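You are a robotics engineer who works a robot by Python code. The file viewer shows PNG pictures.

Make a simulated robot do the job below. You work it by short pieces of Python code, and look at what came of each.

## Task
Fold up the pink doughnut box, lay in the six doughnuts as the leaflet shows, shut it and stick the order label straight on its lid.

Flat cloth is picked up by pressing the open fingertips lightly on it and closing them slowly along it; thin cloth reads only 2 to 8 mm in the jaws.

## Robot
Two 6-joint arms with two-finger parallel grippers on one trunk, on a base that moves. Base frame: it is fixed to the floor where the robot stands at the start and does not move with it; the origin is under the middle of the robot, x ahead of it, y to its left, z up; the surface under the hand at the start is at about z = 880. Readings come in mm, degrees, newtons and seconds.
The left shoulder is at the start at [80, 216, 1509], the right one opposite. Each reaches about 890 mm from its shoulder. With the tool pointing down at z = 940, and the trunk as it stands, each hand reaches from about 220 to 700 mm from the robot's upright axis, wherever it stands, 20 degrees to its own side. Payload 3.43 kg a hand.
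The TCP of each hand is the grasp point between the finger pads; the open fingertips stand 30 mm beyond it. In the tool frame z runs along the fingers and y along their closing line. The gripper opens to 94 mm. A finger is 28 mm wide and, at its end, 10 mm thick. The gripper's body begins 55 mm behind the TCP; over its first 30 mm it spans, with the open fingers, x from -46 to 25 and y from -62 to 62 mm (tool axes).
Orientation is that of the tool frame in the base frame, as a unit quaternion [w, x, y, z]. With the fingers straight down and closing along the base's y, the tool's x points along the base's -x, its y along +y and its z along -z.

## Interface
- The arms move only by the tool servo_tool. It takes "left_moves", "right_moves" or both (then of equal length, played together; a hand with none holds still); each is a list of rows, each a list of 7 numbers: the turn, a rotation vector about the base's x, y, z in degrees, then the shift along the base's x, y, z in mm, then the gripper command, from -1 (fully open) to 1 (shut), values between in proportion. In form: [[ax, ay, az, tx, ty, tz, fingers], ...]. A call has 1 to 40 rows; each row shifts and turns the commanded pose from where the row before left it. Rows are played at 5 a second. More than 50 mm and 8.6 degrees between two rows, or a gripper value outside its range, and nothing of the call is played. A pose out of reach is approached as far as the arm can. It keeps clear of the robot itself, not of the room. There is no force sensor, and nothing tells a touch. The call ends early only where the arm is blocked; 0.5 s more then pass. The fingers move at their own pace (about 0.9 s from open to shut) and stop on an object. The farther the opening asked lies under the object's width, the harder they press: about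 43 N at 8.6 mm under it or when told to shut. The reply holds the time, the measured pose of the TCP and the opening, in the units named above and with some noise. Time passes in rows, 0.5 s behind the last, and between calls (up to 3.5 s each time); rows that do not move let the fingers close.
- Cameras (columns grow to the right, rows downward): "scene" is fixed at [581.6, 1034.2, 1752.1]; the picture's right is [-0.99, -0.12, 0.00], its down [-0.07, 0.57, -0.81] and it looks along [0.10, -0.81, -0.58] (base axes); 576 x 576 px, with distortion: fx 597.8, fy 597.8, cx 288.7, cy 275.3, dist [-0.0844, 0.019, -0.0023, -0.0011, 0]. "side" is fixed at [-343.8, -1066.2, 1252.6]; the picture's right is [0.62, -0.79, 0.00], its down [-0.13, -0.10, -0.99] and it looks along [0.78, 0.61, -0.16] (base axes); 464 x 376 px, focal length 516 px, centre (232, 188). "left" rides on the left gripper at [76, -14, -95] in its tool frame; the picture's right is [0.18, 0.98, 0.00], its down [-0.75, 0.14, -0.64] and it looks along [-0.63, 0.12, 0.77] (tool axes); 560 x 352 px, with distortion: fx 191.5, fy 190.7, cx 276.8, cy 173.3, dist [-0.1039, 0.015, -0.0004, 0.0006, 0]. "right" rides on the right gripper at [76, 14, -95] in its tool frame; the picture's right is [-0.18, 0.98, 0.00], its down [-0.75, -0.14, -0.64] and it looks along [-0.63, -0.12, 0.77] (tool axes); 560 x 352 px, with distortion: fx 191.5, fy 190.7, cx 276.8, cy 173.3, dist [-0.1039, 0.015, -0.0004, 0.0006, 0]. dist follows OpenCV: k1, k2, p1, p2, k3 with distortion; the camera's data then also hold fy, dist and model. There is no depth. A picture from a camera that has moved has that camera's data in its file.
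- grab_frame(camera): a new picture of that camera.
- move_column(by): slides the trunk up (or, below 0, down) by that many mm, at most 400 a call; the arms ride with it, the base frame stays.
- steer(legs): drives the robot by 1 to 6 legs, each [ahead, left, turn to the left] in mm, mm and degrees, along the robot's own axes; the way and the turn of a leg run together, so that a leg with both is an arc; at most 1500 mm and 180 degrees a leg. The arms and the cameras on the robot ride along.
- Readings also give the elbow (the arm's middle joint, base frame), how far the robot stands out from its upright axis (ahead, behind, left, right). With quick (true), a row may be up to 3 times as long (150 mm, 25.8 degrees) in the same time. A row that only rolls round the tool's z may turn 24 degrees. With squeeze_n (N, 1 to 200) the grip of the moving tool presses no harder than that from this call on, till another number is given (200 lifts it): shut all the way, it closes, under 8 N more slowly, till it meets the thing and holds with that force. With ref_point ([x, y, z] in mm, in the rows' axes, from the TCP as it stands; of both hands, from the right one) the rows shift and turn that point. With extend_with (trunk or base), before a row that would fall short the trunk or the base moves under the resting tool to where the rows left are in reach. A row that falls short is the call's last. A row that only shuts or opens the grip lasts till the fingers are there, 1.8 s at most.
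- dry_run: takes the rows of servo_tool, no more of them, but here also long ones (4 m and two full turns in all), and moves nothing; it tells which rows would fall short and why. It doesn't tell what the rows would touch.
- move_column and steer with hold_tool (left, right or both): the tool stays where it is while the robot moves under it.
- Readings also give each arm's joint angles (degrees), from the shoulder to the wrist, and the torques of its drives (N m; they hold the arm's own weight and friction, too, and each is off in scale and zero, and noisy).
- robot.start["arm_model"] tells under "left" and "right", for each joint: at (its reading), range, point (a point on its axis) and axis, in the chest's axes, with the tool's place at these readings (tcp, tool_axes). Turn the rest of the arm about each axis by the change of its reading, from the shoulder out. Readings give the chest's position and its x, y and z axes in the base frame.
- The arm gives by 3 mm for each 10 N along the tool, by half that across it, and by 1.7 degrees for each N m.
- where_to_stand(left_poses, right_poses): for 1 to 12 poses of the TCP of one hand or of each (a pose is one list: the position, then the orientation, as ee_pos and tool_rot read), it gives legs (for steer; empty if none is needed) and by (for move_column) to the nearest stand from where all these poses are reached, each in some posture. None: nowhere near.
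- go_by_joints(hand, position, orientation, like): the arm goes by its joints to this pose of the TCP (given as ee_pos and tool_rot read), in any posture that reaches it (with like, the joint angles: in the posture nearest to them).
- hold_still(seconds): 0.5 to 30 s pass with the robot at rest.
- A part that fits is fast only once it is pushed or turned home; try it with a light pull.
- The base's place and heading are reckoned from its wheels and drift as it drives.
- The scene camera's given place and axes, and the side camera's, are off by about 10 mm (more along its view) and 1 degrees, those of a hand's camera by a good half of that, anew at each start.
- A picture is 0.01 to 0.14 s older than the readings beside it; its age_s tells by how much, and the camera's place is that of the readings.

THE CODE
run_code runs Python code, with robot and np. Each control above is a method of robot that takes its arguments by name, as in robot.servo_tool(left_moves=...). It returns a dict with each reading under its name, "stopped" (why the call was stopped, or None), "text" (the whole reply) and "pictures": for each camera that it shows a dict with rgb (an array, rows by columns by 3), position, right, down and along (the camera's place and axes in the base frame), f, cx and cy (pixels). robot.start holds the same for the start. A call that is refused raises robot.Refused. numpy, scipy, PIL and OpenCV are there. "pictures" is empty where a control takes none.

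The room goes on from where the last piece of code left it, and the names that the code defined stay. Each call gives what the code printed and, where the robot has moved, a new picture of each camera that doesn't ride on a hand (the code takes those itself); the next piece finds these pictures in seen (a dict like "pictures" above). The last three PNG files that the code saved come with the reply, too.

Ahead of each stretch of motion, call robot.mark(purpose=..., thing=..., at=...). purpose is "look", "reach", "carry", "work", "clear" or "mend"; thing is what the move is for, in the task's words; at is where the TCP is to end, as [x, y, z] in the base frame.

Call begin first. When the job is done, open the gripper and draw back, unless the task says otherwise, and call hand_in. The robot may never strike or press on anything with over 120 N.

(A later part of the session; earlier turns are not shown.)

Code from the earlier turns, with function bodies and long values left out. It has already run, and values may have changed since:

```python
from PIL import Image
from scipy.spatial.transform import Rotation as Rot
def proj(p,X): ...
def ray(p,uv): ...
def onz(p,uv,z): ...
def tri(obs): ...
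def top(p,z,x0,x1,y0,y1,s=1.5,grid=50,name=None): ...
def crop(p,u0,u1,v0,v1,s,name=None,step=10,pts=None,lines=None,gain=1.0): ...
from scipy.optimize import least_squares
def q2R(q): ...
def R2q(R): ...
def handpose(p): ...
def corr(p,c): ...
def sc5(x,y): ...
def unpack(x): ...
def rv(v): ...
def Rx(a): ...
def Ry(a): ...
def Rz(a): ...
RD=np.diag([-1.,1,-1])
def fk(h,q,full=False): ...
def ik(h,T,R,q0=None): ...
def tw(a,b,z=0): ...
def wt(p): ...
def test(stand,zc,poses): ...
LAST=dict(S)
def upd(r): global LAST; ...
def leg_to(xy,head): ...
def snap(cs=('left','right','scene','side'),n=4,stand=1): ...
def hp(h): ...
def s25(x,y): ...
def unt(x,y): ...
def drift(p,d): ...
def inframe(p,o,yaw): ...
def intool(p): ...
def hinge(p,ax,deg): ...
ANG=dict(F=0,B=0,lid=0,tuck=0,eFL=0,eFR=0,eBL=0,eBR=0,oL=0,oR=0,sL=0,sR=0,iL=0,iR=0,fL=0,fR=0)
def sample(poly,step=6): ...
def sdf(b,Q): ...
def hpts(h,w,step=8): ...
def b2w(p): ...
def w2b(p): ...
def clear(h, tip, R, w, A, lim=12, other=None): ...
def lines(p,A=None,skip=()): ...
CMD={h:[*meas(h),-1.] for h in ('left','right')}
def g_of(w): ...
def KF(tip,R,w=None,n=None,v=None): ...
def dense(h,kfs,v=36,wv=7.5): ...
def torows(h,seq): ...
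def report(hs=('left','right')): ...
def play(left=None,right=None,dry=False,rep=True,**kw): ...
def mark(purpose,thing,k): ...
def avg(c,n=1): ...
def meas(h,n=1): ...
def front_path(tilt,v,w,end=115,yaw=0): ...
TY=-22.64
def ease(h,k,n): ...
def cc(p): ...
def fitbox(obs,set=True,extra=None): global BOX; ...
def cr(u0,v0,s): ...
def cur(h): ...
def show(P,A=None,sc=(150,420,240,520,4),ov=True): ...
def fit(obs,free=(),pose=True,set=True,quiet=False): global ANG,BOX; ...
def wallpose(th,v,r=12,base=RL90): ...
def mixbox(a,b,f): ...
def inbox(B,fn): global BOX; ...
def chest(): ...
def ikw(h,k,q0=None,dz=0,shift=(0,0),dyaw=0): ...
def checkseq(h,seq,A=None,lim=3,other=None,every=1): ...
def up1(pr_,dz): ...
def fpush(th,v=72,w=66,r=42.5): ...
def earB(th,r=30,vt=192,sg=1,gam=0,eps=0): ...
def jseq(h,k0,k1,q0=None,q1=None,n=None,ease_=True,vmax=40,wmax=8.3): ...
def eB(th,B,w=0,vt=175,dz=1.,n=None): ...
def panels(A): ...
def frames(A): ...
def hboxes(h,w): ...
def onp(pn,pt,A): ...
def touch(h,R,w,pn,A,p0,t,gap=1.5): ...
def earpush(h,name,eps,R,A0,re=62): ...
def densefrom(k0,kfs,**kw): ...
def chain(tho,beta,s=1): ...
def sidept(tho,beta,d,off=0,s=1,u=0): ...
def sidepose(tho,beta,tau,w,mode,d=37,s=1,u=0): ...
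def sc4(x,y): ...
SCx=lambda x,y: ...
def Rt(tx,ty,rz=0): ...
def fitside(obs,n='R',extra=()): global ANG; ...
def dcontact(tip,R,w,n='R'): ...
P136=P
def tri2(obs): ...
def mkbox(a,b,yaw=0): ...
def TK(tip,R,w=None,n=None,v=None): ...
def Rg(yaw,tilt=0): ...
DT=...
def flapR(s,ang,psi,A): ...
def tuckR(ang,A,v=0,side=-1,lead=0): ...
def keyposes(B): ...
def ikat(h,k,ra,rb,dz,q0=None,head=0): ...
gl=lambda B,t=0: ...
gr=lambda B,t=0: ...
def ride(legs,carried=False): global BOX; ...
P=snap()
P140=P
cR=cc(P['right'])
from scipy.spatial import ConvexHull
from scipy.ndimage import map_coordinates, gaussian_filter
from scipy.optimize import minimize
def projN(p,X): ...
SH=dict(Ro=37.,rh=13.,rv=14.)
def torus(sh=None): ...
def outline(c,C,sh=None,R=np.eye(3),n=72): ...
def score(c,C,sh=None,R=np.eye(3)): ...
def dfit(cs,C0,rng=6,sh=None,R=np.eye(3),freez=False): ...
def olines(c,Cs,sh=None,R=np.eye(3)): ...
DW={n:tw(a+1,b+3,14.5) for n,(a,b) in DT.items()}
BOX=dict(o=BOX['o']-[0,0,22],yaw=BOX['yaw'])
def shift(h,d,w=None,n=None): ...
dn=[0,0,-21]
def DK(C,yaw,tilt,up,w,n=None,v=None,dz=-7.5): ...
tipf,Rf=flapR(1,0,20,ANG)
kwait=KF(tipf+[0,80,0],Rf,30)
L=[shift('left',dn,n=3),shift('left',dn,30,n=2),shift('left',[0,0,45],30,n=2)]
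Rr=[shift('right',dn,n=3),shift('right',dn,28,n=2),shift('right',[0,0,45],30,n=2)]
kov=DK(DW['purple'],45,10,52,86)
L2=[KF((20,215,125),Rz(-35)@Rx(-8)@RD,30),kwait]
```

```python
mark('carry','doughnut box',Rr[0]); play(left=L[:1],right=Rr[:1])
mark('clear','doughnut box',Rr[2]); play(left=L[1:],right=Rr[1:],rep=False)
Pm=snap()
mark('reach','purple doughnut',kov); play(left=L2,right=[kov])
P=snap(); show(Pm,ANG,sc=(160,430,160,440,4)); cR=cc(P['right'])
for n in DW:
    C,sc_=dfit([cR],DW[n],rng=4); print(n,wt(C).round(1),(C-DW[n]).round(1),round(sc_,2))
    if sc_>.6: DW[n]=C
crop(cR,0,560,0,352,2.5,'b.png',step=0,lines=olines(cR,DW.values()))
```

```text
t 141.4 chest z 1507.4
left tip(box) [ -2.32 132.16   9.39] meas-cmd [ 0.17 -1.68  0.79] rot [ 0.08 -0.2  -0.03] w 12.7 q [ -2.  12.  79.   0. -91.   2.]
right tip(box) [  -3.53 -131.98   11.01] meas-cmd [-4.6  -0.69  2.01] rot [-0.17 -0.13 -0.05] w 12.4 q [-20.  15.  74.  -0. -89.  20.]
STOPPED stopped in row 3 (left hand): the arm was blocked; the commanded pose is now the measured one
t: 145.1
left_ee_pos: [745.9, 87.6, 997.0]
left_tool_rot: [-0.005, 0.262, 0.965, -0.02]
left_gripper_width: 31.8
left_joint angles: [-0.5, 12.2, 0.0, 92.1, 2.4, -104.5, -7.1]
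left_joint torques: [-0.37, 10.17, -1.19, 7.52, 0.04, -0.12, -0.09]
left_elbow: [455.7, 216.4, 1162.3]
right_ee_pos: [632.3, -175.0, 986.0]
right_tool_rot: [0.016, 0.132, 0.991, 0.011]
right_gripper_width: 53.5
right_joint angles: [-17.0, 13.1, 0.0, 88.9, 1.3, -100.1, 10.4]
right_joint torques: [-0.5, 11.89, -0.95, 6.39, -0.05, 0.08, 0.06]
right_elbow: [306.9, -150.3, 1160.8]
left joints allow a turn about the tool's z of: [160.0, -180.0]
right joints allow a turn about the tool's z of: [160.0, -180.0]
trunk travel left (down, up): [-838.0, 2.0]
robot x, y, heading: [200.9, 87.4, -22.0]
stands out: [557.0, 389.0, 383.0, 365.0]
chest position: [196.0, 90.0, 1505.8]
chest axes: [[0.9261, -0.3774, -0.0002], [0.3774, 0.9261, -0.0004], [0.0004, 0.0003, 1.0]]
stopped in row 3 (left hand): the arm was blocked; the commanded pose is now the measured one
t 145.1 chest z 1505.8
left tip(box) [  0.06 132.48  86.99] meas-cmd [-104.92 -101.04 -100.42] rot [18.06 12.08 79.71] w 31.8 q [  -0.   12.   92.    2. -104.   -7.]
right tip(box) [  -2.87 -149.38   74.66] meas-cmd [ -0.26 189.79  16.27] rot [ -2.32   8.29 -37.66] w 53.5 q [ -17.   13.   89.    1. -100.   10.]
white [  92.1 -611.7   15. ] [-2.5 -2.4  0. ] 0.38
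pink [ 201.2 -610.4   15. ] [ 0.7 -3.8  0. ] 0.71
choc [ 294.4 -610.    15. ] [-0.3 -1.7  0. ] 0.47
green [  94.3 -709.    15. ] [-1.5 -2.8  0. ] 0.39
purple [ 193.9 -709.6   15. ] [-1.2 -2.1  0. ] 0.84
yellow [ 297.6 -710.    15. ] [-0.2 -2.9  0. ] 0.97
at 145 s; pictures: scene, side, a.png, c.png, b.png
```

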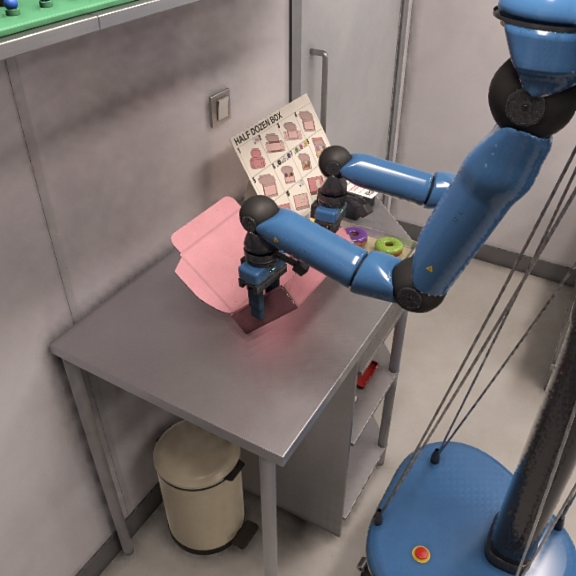

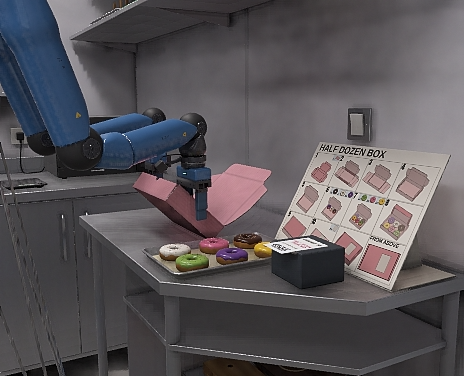

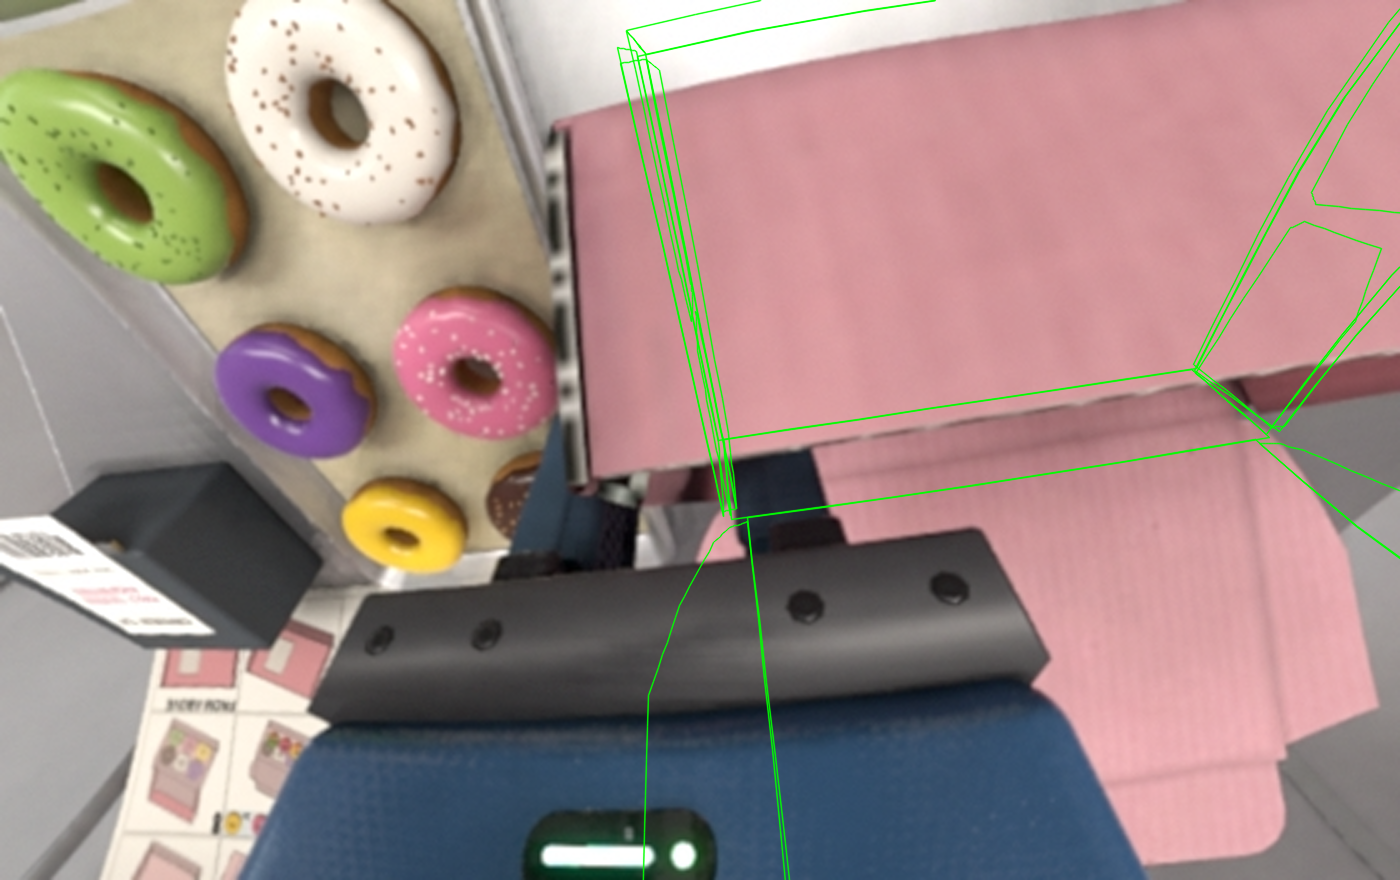

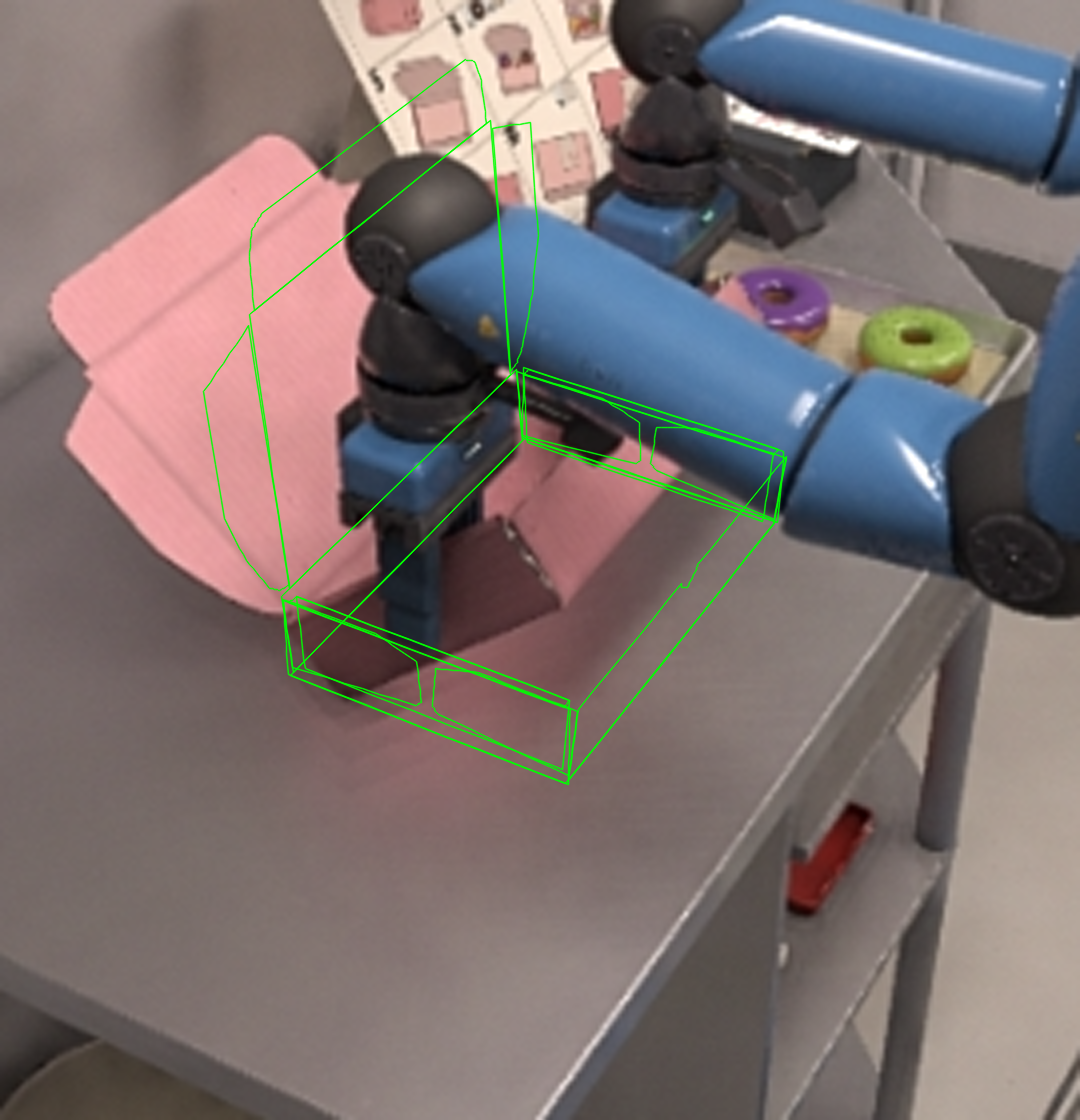

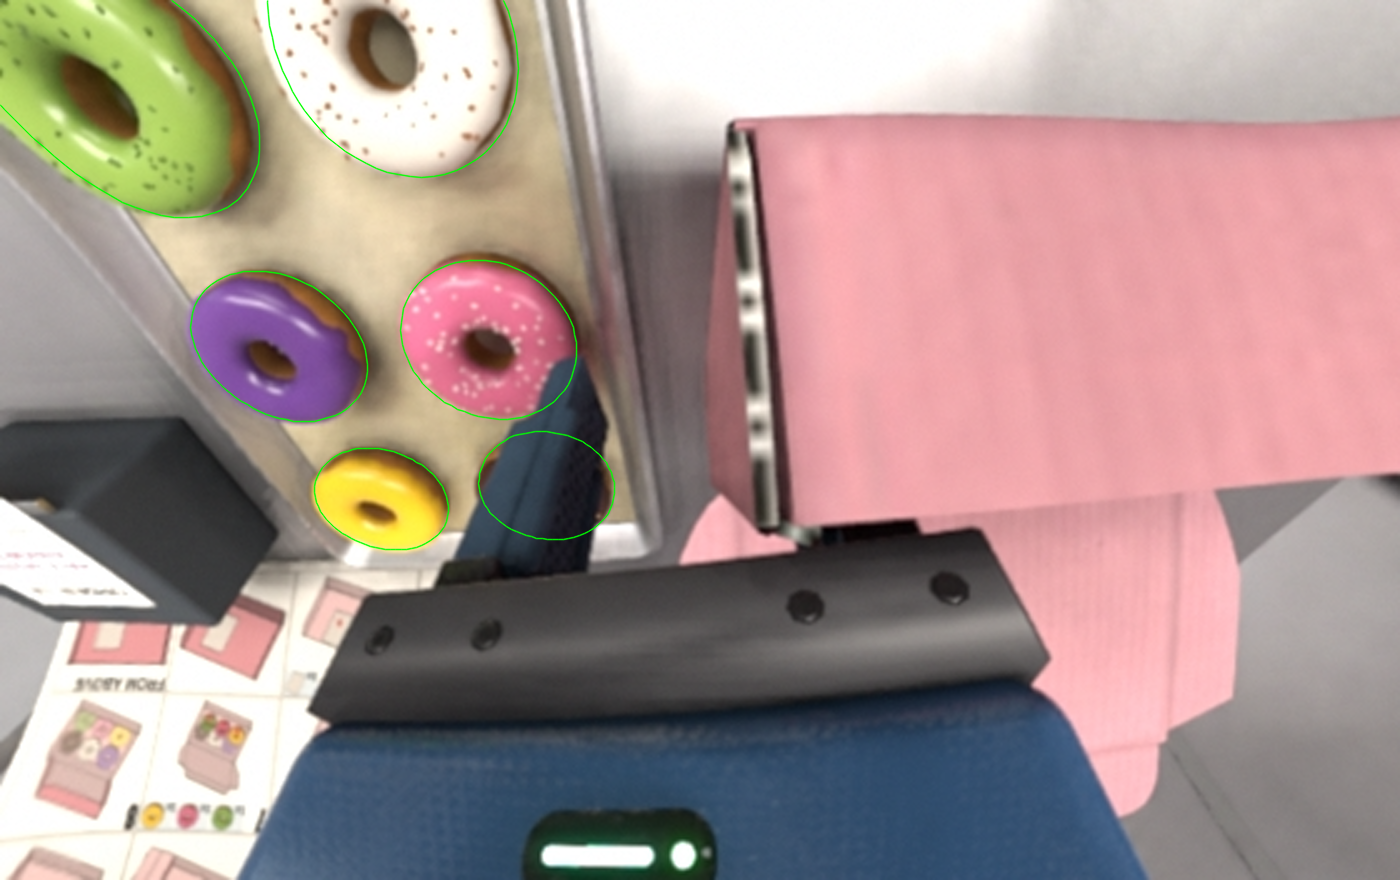

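```python
def sync(h,g=None):
    T,R=meas(h)[:2]; CMD[h]=[np.array(T),np.array(R),CMD[h][2] if g is None else g]
P145=P
crop(Pm['left'],0,560,0,352,2.5,'a.png',step=0,gain=1.3)
crop(P['left'],0,560,0,352,2.5,'b.png',step=0,gain=1.3)
a=crop(Pm['side'],110,290,130,260,6,step=0,gain=1.3); b=crop(P['side'],110,290,130,260,6,step=0,gain=1.3); Image.fromarray(np.vstack([a,b])).save('c.png')
```

```text
at 145 s; pictures: a.png, b.png, c.png
```

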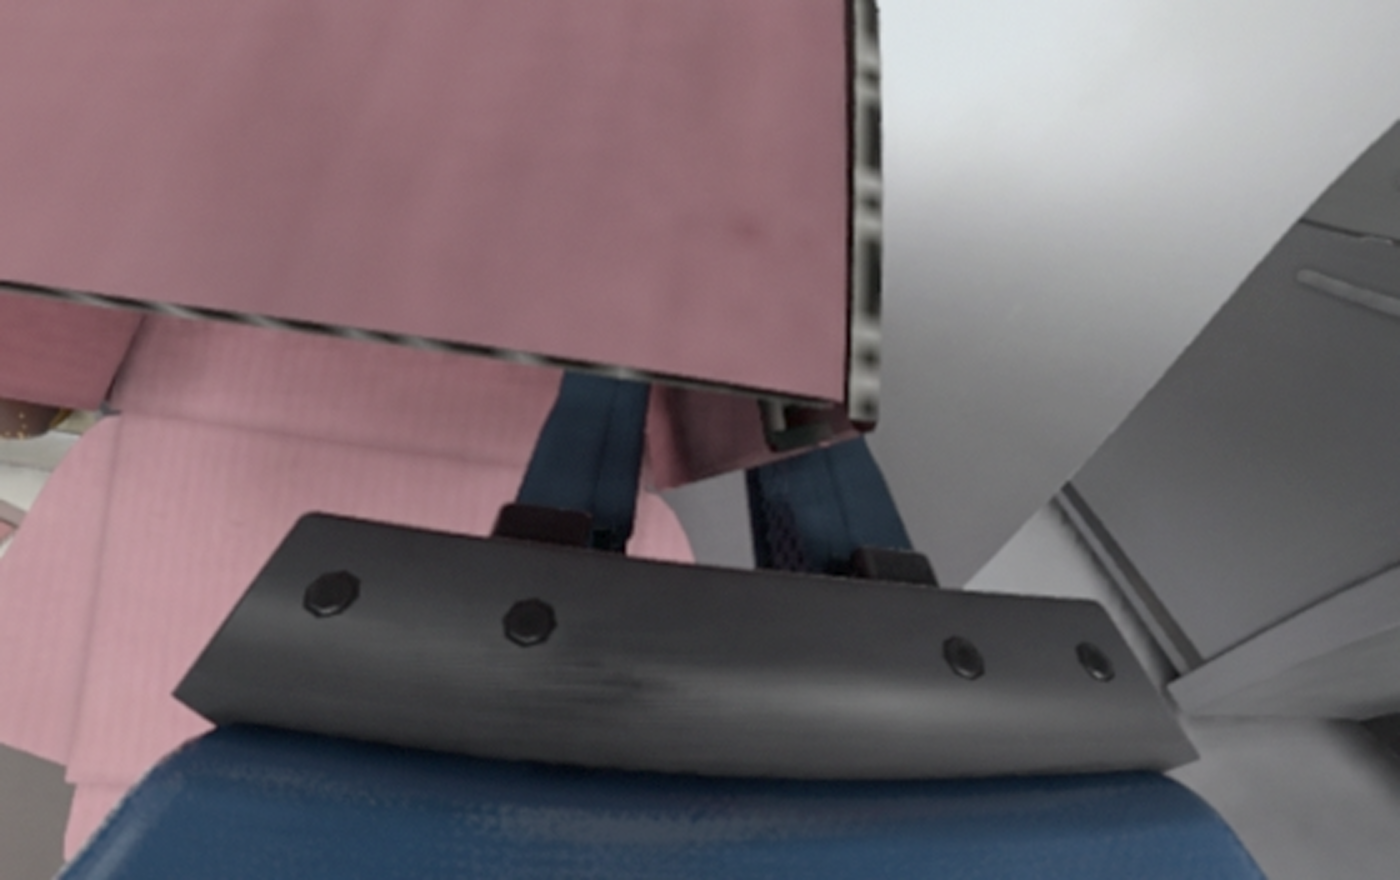

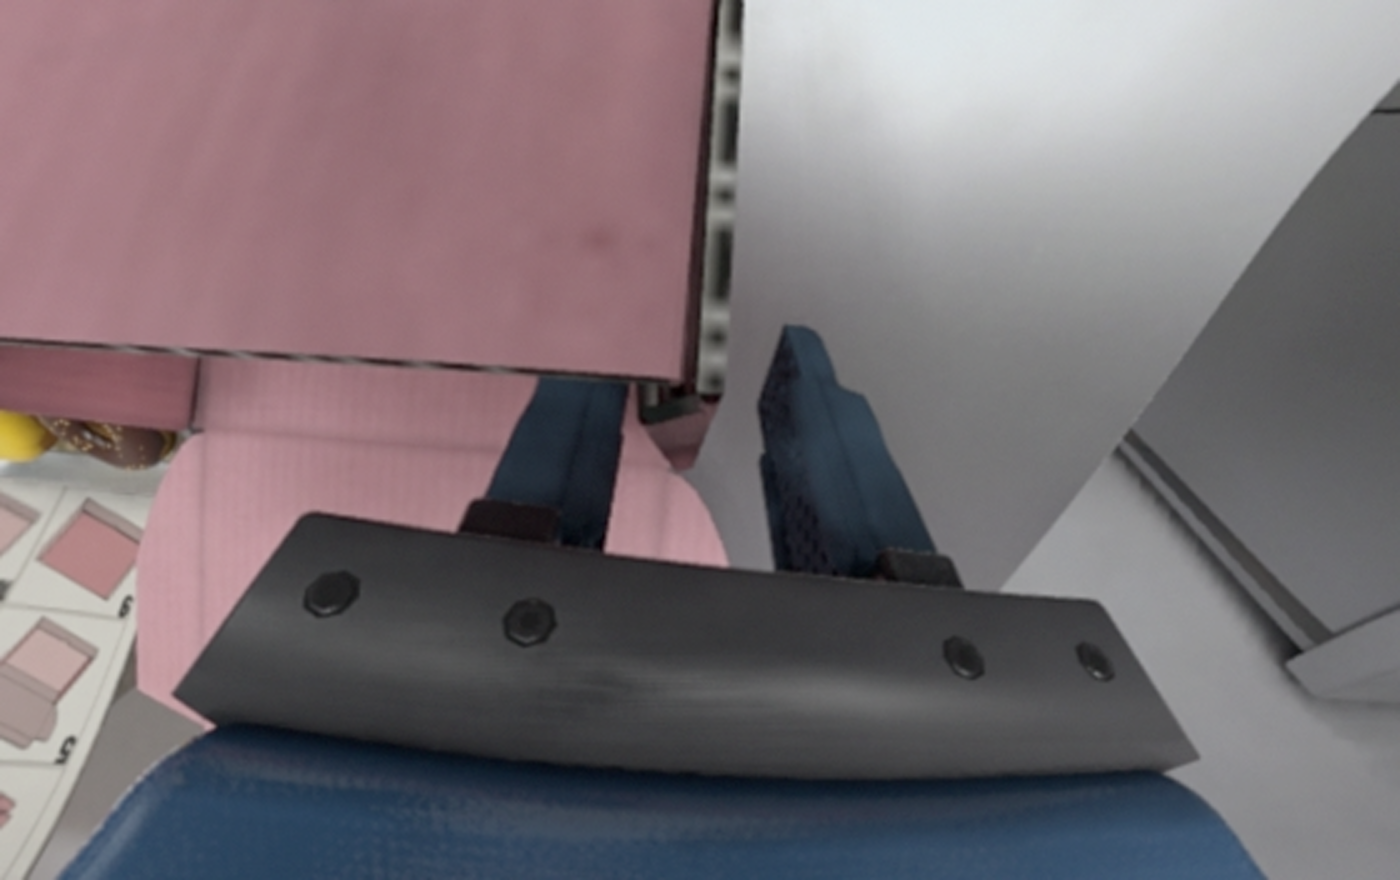

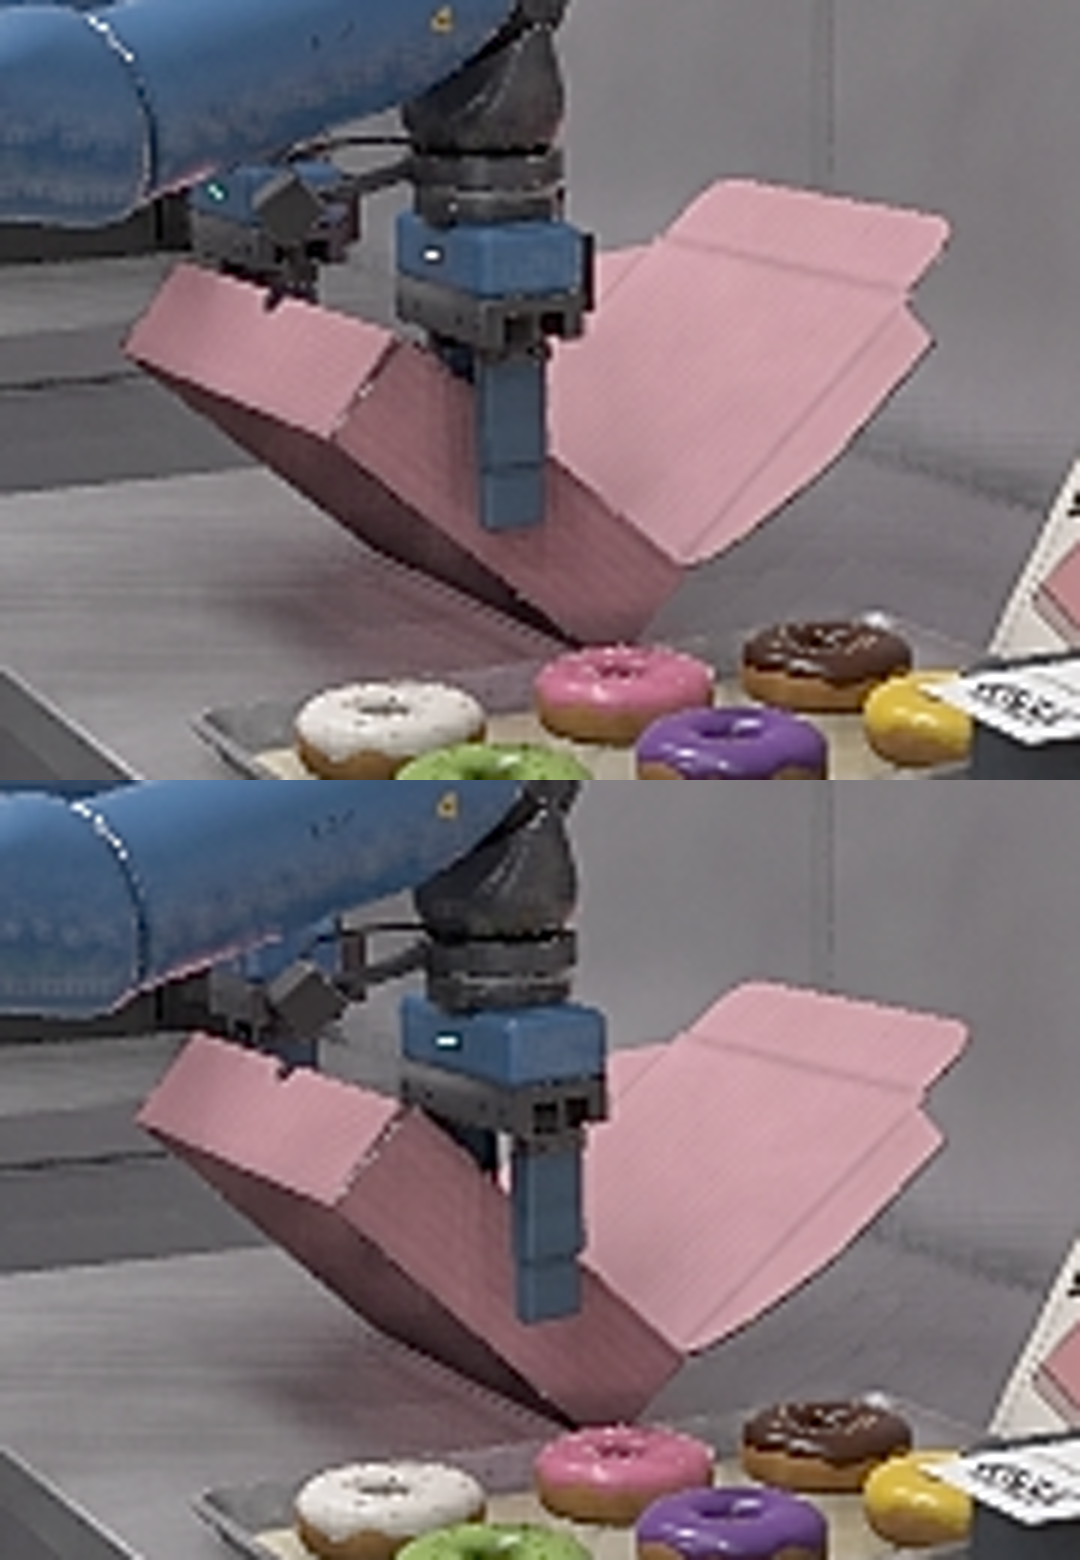

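```python
for h in ('left','right'):
    T,R=meas(h)[:2]; CMD[h]=[np.array(T),np.array(R),g_of(LAST[h+'_gripper_width'])]; print(h,w2b(T+30*R[:,2]).round(1),Rot.from_matrix(Rz(-BOX['yaw'])@R@RD.T).as_rotvec(degrees=True).round(1))
R_,L_,S_,D_=[cc(P[k]) for k in ('right','left','scene','side')]
sd6=lambda x,y:(110+(x+.5)/6-.5,130+(y-780+.5)/6-.5)
obs=[(D_,'F',(-87.5,130),sd6(135,1115)),(D_,'F',(-140,130),sd6(192,1032)),(D_,'oR',(-89,-133),sd6(337,1207)),(D_,'oR',(-89,-186),sd6(408,1107)),(D_,'oR',(89,-186),sd6(686,1355)),(D_,'fR',(293,-167),sd6(945,1138)),
(R_,'oR',(-89,-133),s25(733,126)),(R_,'oR',(-89,-186),s25(766,528)),(L_,'oL',(-89,186),s25(710,394)),(L_,'fR',(293,-167),s25(137,688)),(R_,'fL',(293,167),s25(1233,698)),(R_,'fL',(308,124),s25(1168,738)),(L_,'B',(140.5,-127),s25(192,428))]
def tpose(x):
    Rb=Rz(x[2])@Ry(x[3]); return np.array([x[0],x[1],879.5])-Rb@np.array([88.5,0,-1.5]),Rb
def f(x):
    o,Rb=tpose(x); F=frames(dict(ANG,lid=x[4])); return np.concatenate([proj(p,o+Rb@(F[n]@np.array([*m,1.5,1]))[:3])-uv for p,n,m,uv in obs])
x0=np.r_[b2w((70,-5,0))[:2],BOX['yaw'],40,0]; s=least_squares(f,x0,loss='soft_l1'); xt=s.x; print(w2b(np.r_[xt[:2],881]),xt[2]-BOX['yaw'],xt[3:],s.fun.round(1))
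ot,Rt_=tpose(xt)
for h in ('left','right'):
    T,R,_=CMD[h]; print(h,'tip in the tipped box',(Rt_.T@(T+30*R[:,2]-ot)).round(1),'y axis',(Rt_.T@R[:,1]).round(2))
LL=lambda p:[proj(p,np.r_[q,q[:1]]@Rt_.T+ot) for q in panels(dict(ANG,lid=xt[4])).values()]
crop(D_,110,290,130,260,7,'a.png',step=0,gain=1.3,lines=LL(D_)); crop(S_,150,370,170,360,5,'b.png',step=0,gain=1.3,lines=LL(S_))
```

```text
left [  0.1 132.5  87. ] [-2.4  0.  -8.1]
right [  -2.9 -149.4   74.7] [ 1.6 -1.6  7.1]
[48.52 -6.95  0.  ] -0.3896716492290153 [44.81 -0.78] [  1.6   1.2   2.3   0.8  -0.   -0.9   1.2  -0.1  -0.9  -0.1  -0.3  -0.7   1.5   1.    1.1  -0.4 -30.8  -0.5  -2.5   0.5  -0.6  -0.3  -0.3  -2.7   0.7  -1.2]
left tip in the tipped box [ -8.9 139.1  26.5] y axis [0.12 0.99 0.07]
right tip in the tipped box [  -0.9 -142.8   17. ] y axis [-0.11  0.99 -0.07]
at 145 s; pictures: a.png, b.png
```

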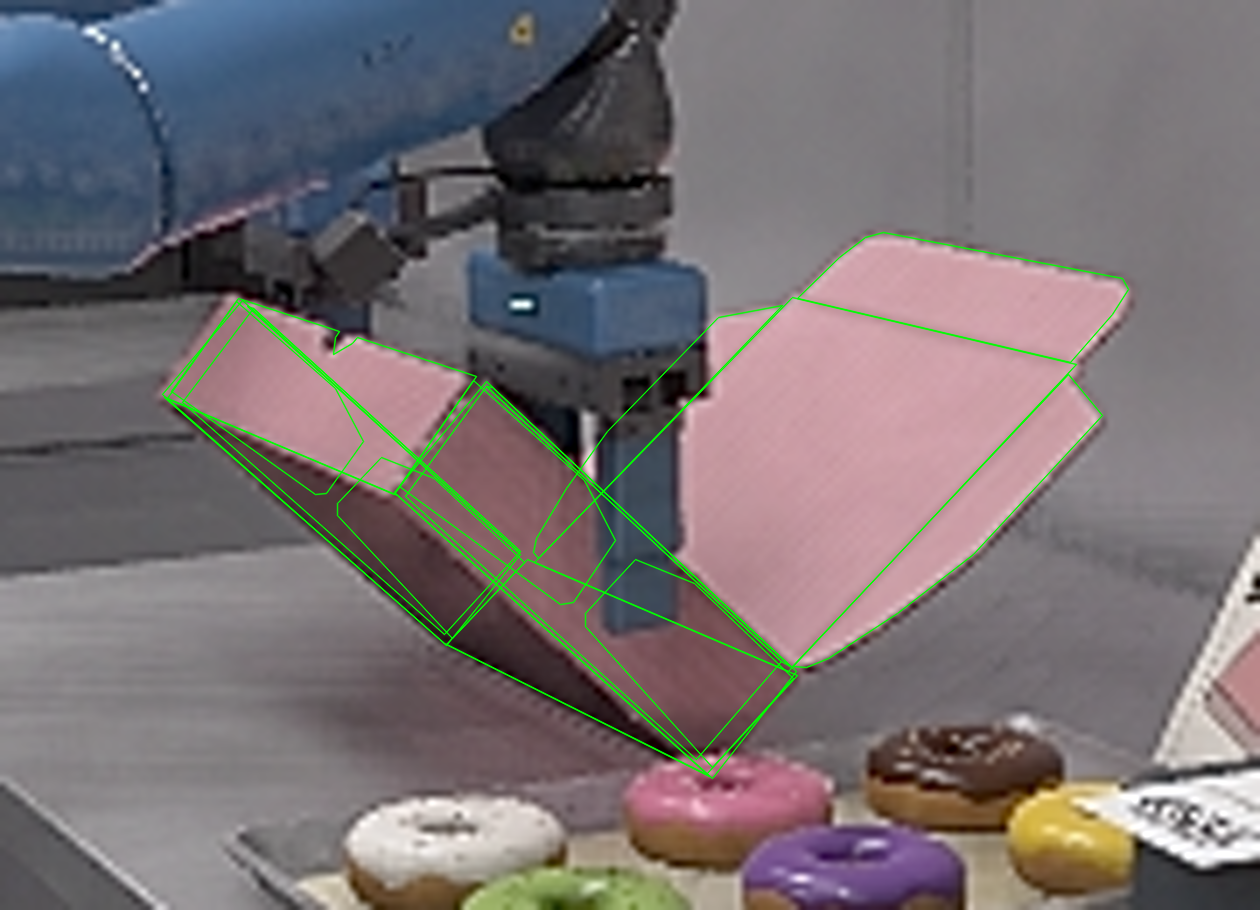

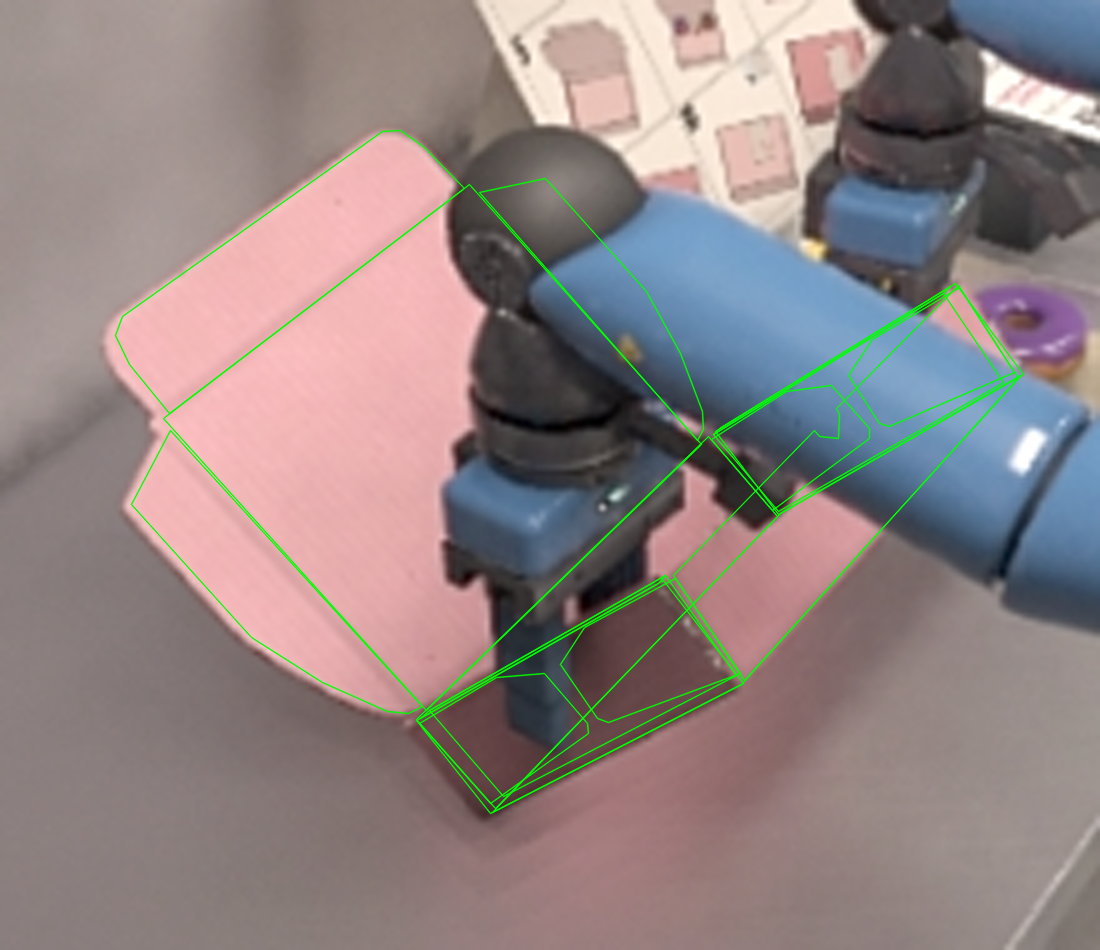

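```python
Rl=Rz(-.4)@RD
k1=KF((0,125.8,86),Rl,31,n=2); k2=KF((0,125.8,86),Rl,0,n=4)
mark('mend','doughnut box',k2)
play(left=[k1,k2],squeeze_n=11)
if LAST['left_gripper_width']>16: upd(robot.hold_still(seconds=.5)); report()
if LAST['left_gripper_width']<16:
    ks=[KF((-14,127,66),Rl,0,n=2),KF((-28,129,40),Rl,0,n=2),KF((-36,130.5,18),Rl,0,n=2),KF((-37,131,9),Rl,0,n=2)]
    mark('mend','doughnut box',ks[-1]); play(left=ks)
P=snap(); show(P,ANG,sc=(160,430,160,440,4)); crop(P['side'],110,290,130,260,7,'c.png',step=0,gain=1.3)
```

```text
t 147.8 chest z 1505.8
left tip(box) [ -0.27 126.16  86.16] meas-cmd [-0.28  0.78  0.16] rot [-0.8  -0.03 -0.01] w 14.8 q [  -2.   12.   92.    1. -104.    2.]
right tip(box) [  -2.83 -147.73   74.99] meas-cmd [0.06 1.6  0.33] rot [0.09 0.05 0.15] w 53.6 q [ -17.   13.   89.    2. -100.   10.]
t 149.7 chest z 1505.7
left tip(box) [-35.67 130.63  13.13] meas-cmd [ 1.15 -0.09  4.13] rot [-0.54 -0.34 -0.3 ] w 14.8 q [ -2.   6.  87.   1. -93.   1.]
right tip(box) [  -2.65 -150.57   75.25] meas-cmd [ 0.15 -1.26  0.59] rot [ 0.12 -0.14  0.15] w 53.5 q [ -17.   13.   89.    1. -100.   10.]
at 150 s; pictures: scene, side, a.png, b.png, c.png
```

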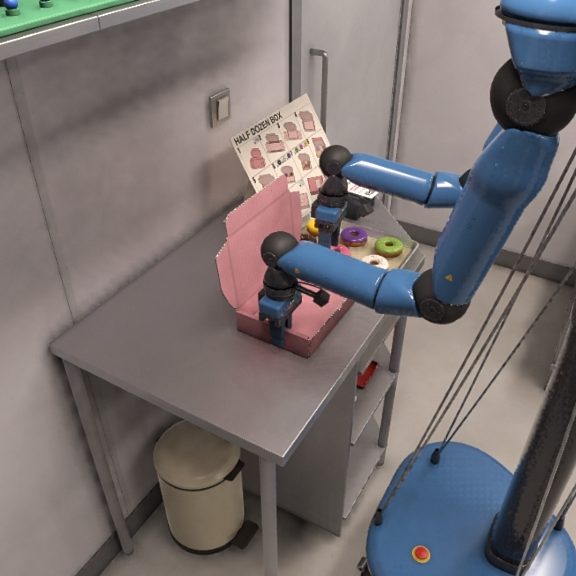

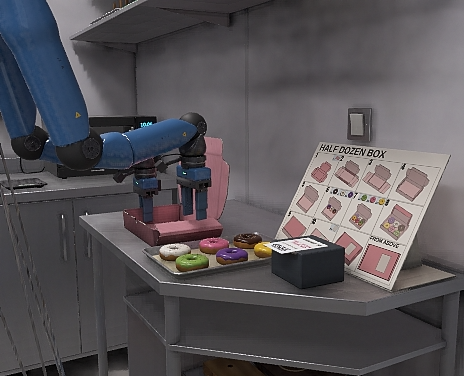

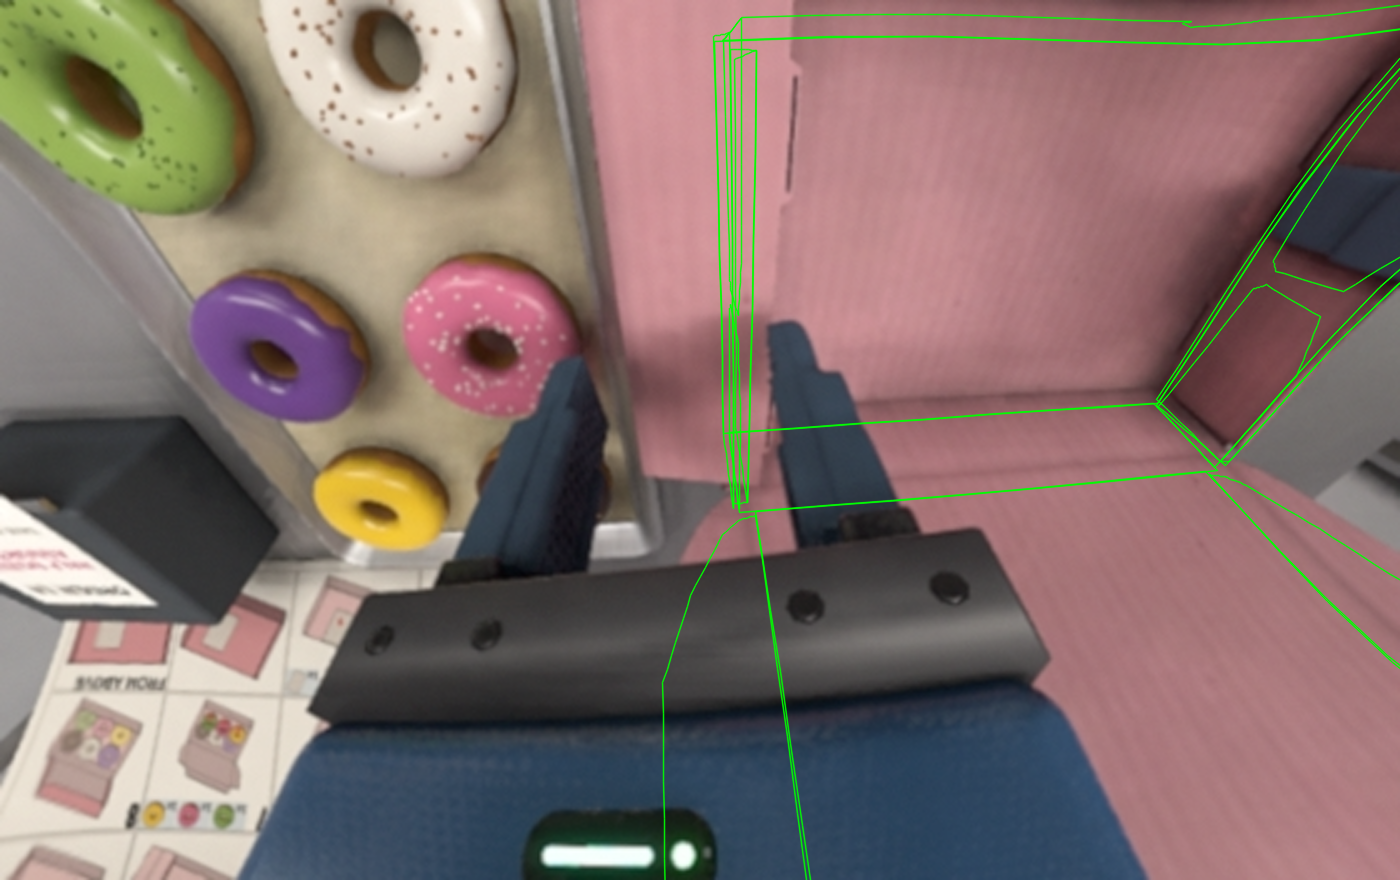

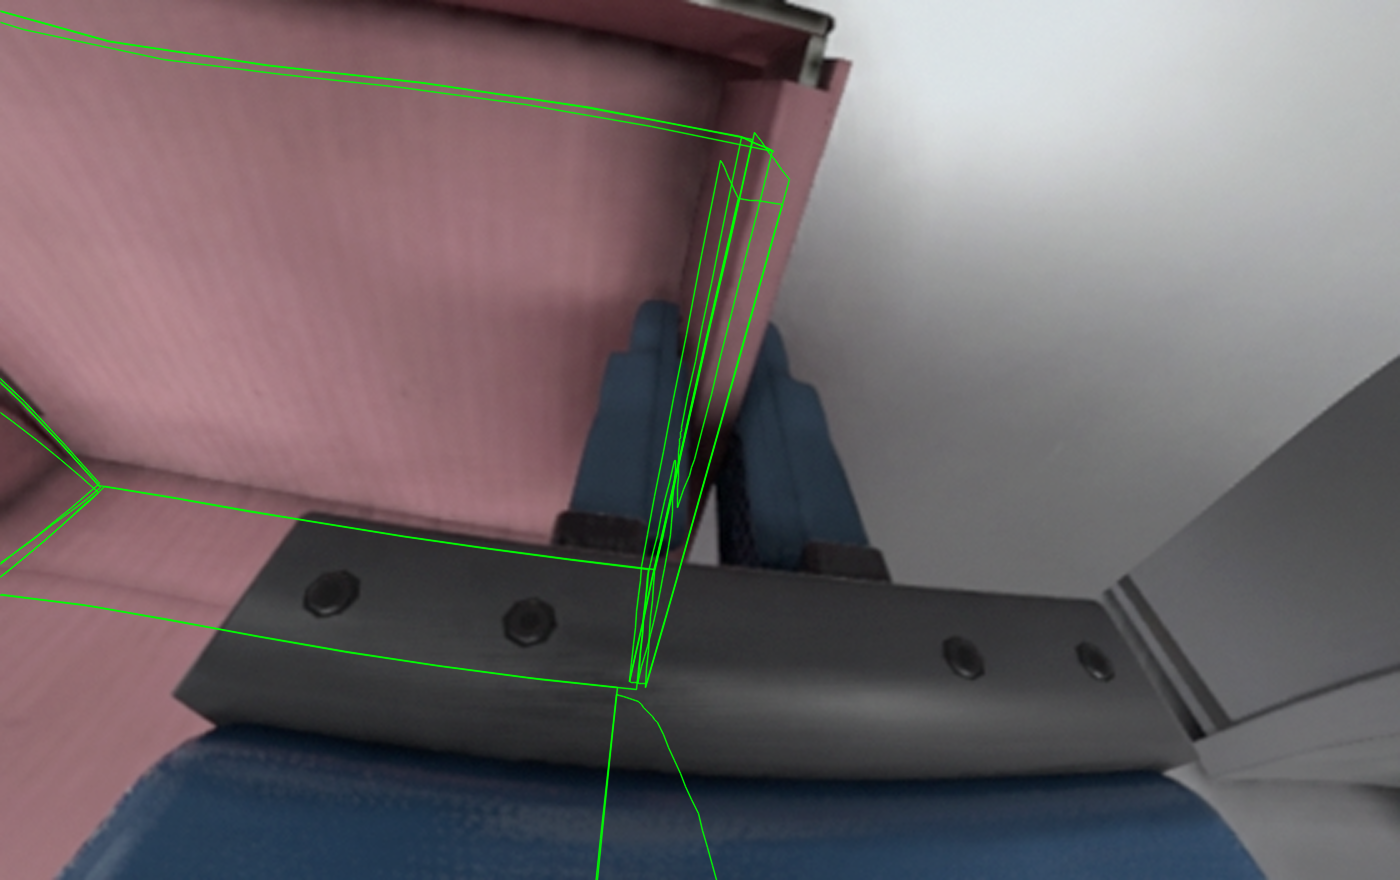

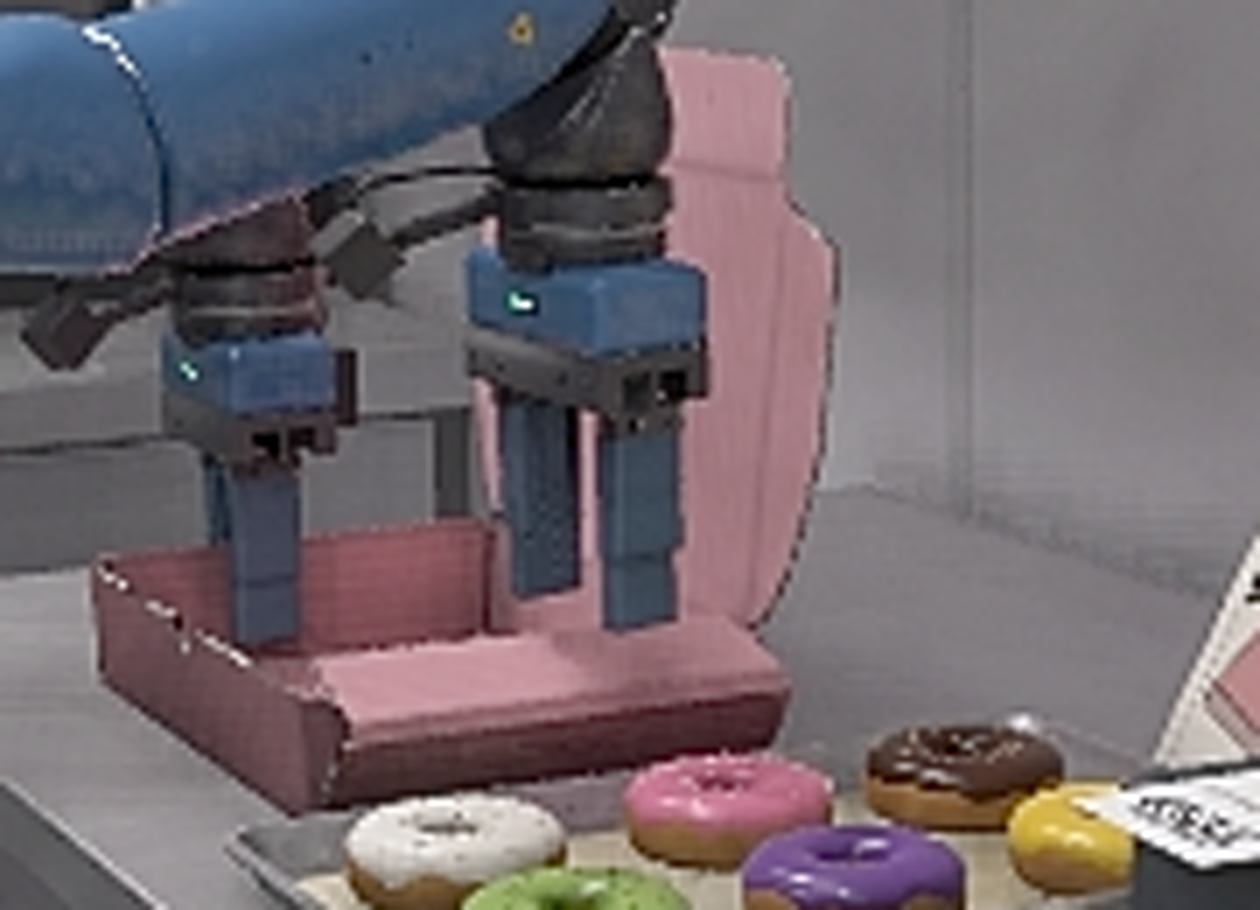

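```python
P150=P
Rm,Lm,Dm=[cc(Pm[k]) for k in ('right','left','side')]
sd6m=lambda x,y:(110+(x+.5)/6-.5,130+(y+.5)/6-.5)
obs=[(Dm,'F',(-87.5,130),sd6m(122,345)),(Dm,'oR',(-89,-133),sd6m(332,440)),(Dm,'oR',(89,-186),sd6m(683,567)),(Dm,'fR',(293,-167),sd6m(936,342)),
(Rm,'oR',(-89,-133),s25(556,126)),(Rm,'fL',(293,167),s25(1378,707)),(Rm,'fL',(308,124),s25(1285,745)),(Lm,'B',(140.5,-127),s25(108,412)),(Lm,'fR',(308,-124),s25(75,775))]
s=least_squares(f,xt,loss='soft_l1'); print(s.x[2:],s.fun.round(1)); om,Rbm=tpose(s.x)
LLm=lambda p:[proj(p,np.r_[q,q[:1]]@Rbm.T+om) for q in panels(dict(ANG,lid=s.x[4])).values()]
a=crop(Lm,0,100,100,190,7,step=0,gain=1.5,lines=LLm(Lm)); b=crop(Rm,460,560,120,210,7,step=0,gain=1.5,lines=LLm(Rm))
c=crop(Lm,250,350,130,220,7,step=0,gain=2,lines=LLm(Lm)); d=crop(Rm,210,310,150,240,7,step=0,gain=2,lines=LLm(Rm))
Image.fromarray(np.vstack([np.hstack([a,b]),np.hstack([c,d])])).save('a.png')
a=crop(P['left'],250,350,0,150,7,step=0,gain=1.8); b=crop(P140['left'],250,350,0,150,7,step=0,gain=1.8); Image.fromarray(np.hstack([a,b])).save('b.png')
a=crop(P['right'],440,560,20,200,6,step=0,gain=1.8); b=crop(P136['right'],200,320,0,180,6,step=0,gain=1.5); Image.fromarray(np.hstack([a,b])).save('c.png')
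```

```text
[-20.75  40.29  -3.2 ] [ 0.7  3.1  0.5  0.9  0.3 -0.5  0.1 -1.2  0.2  0.1  0.2 -1.   0.  -0.5  0.1  0.1 -0.9 -2.7]
at 150 s; pictures: a.png, b.png, c.png
```

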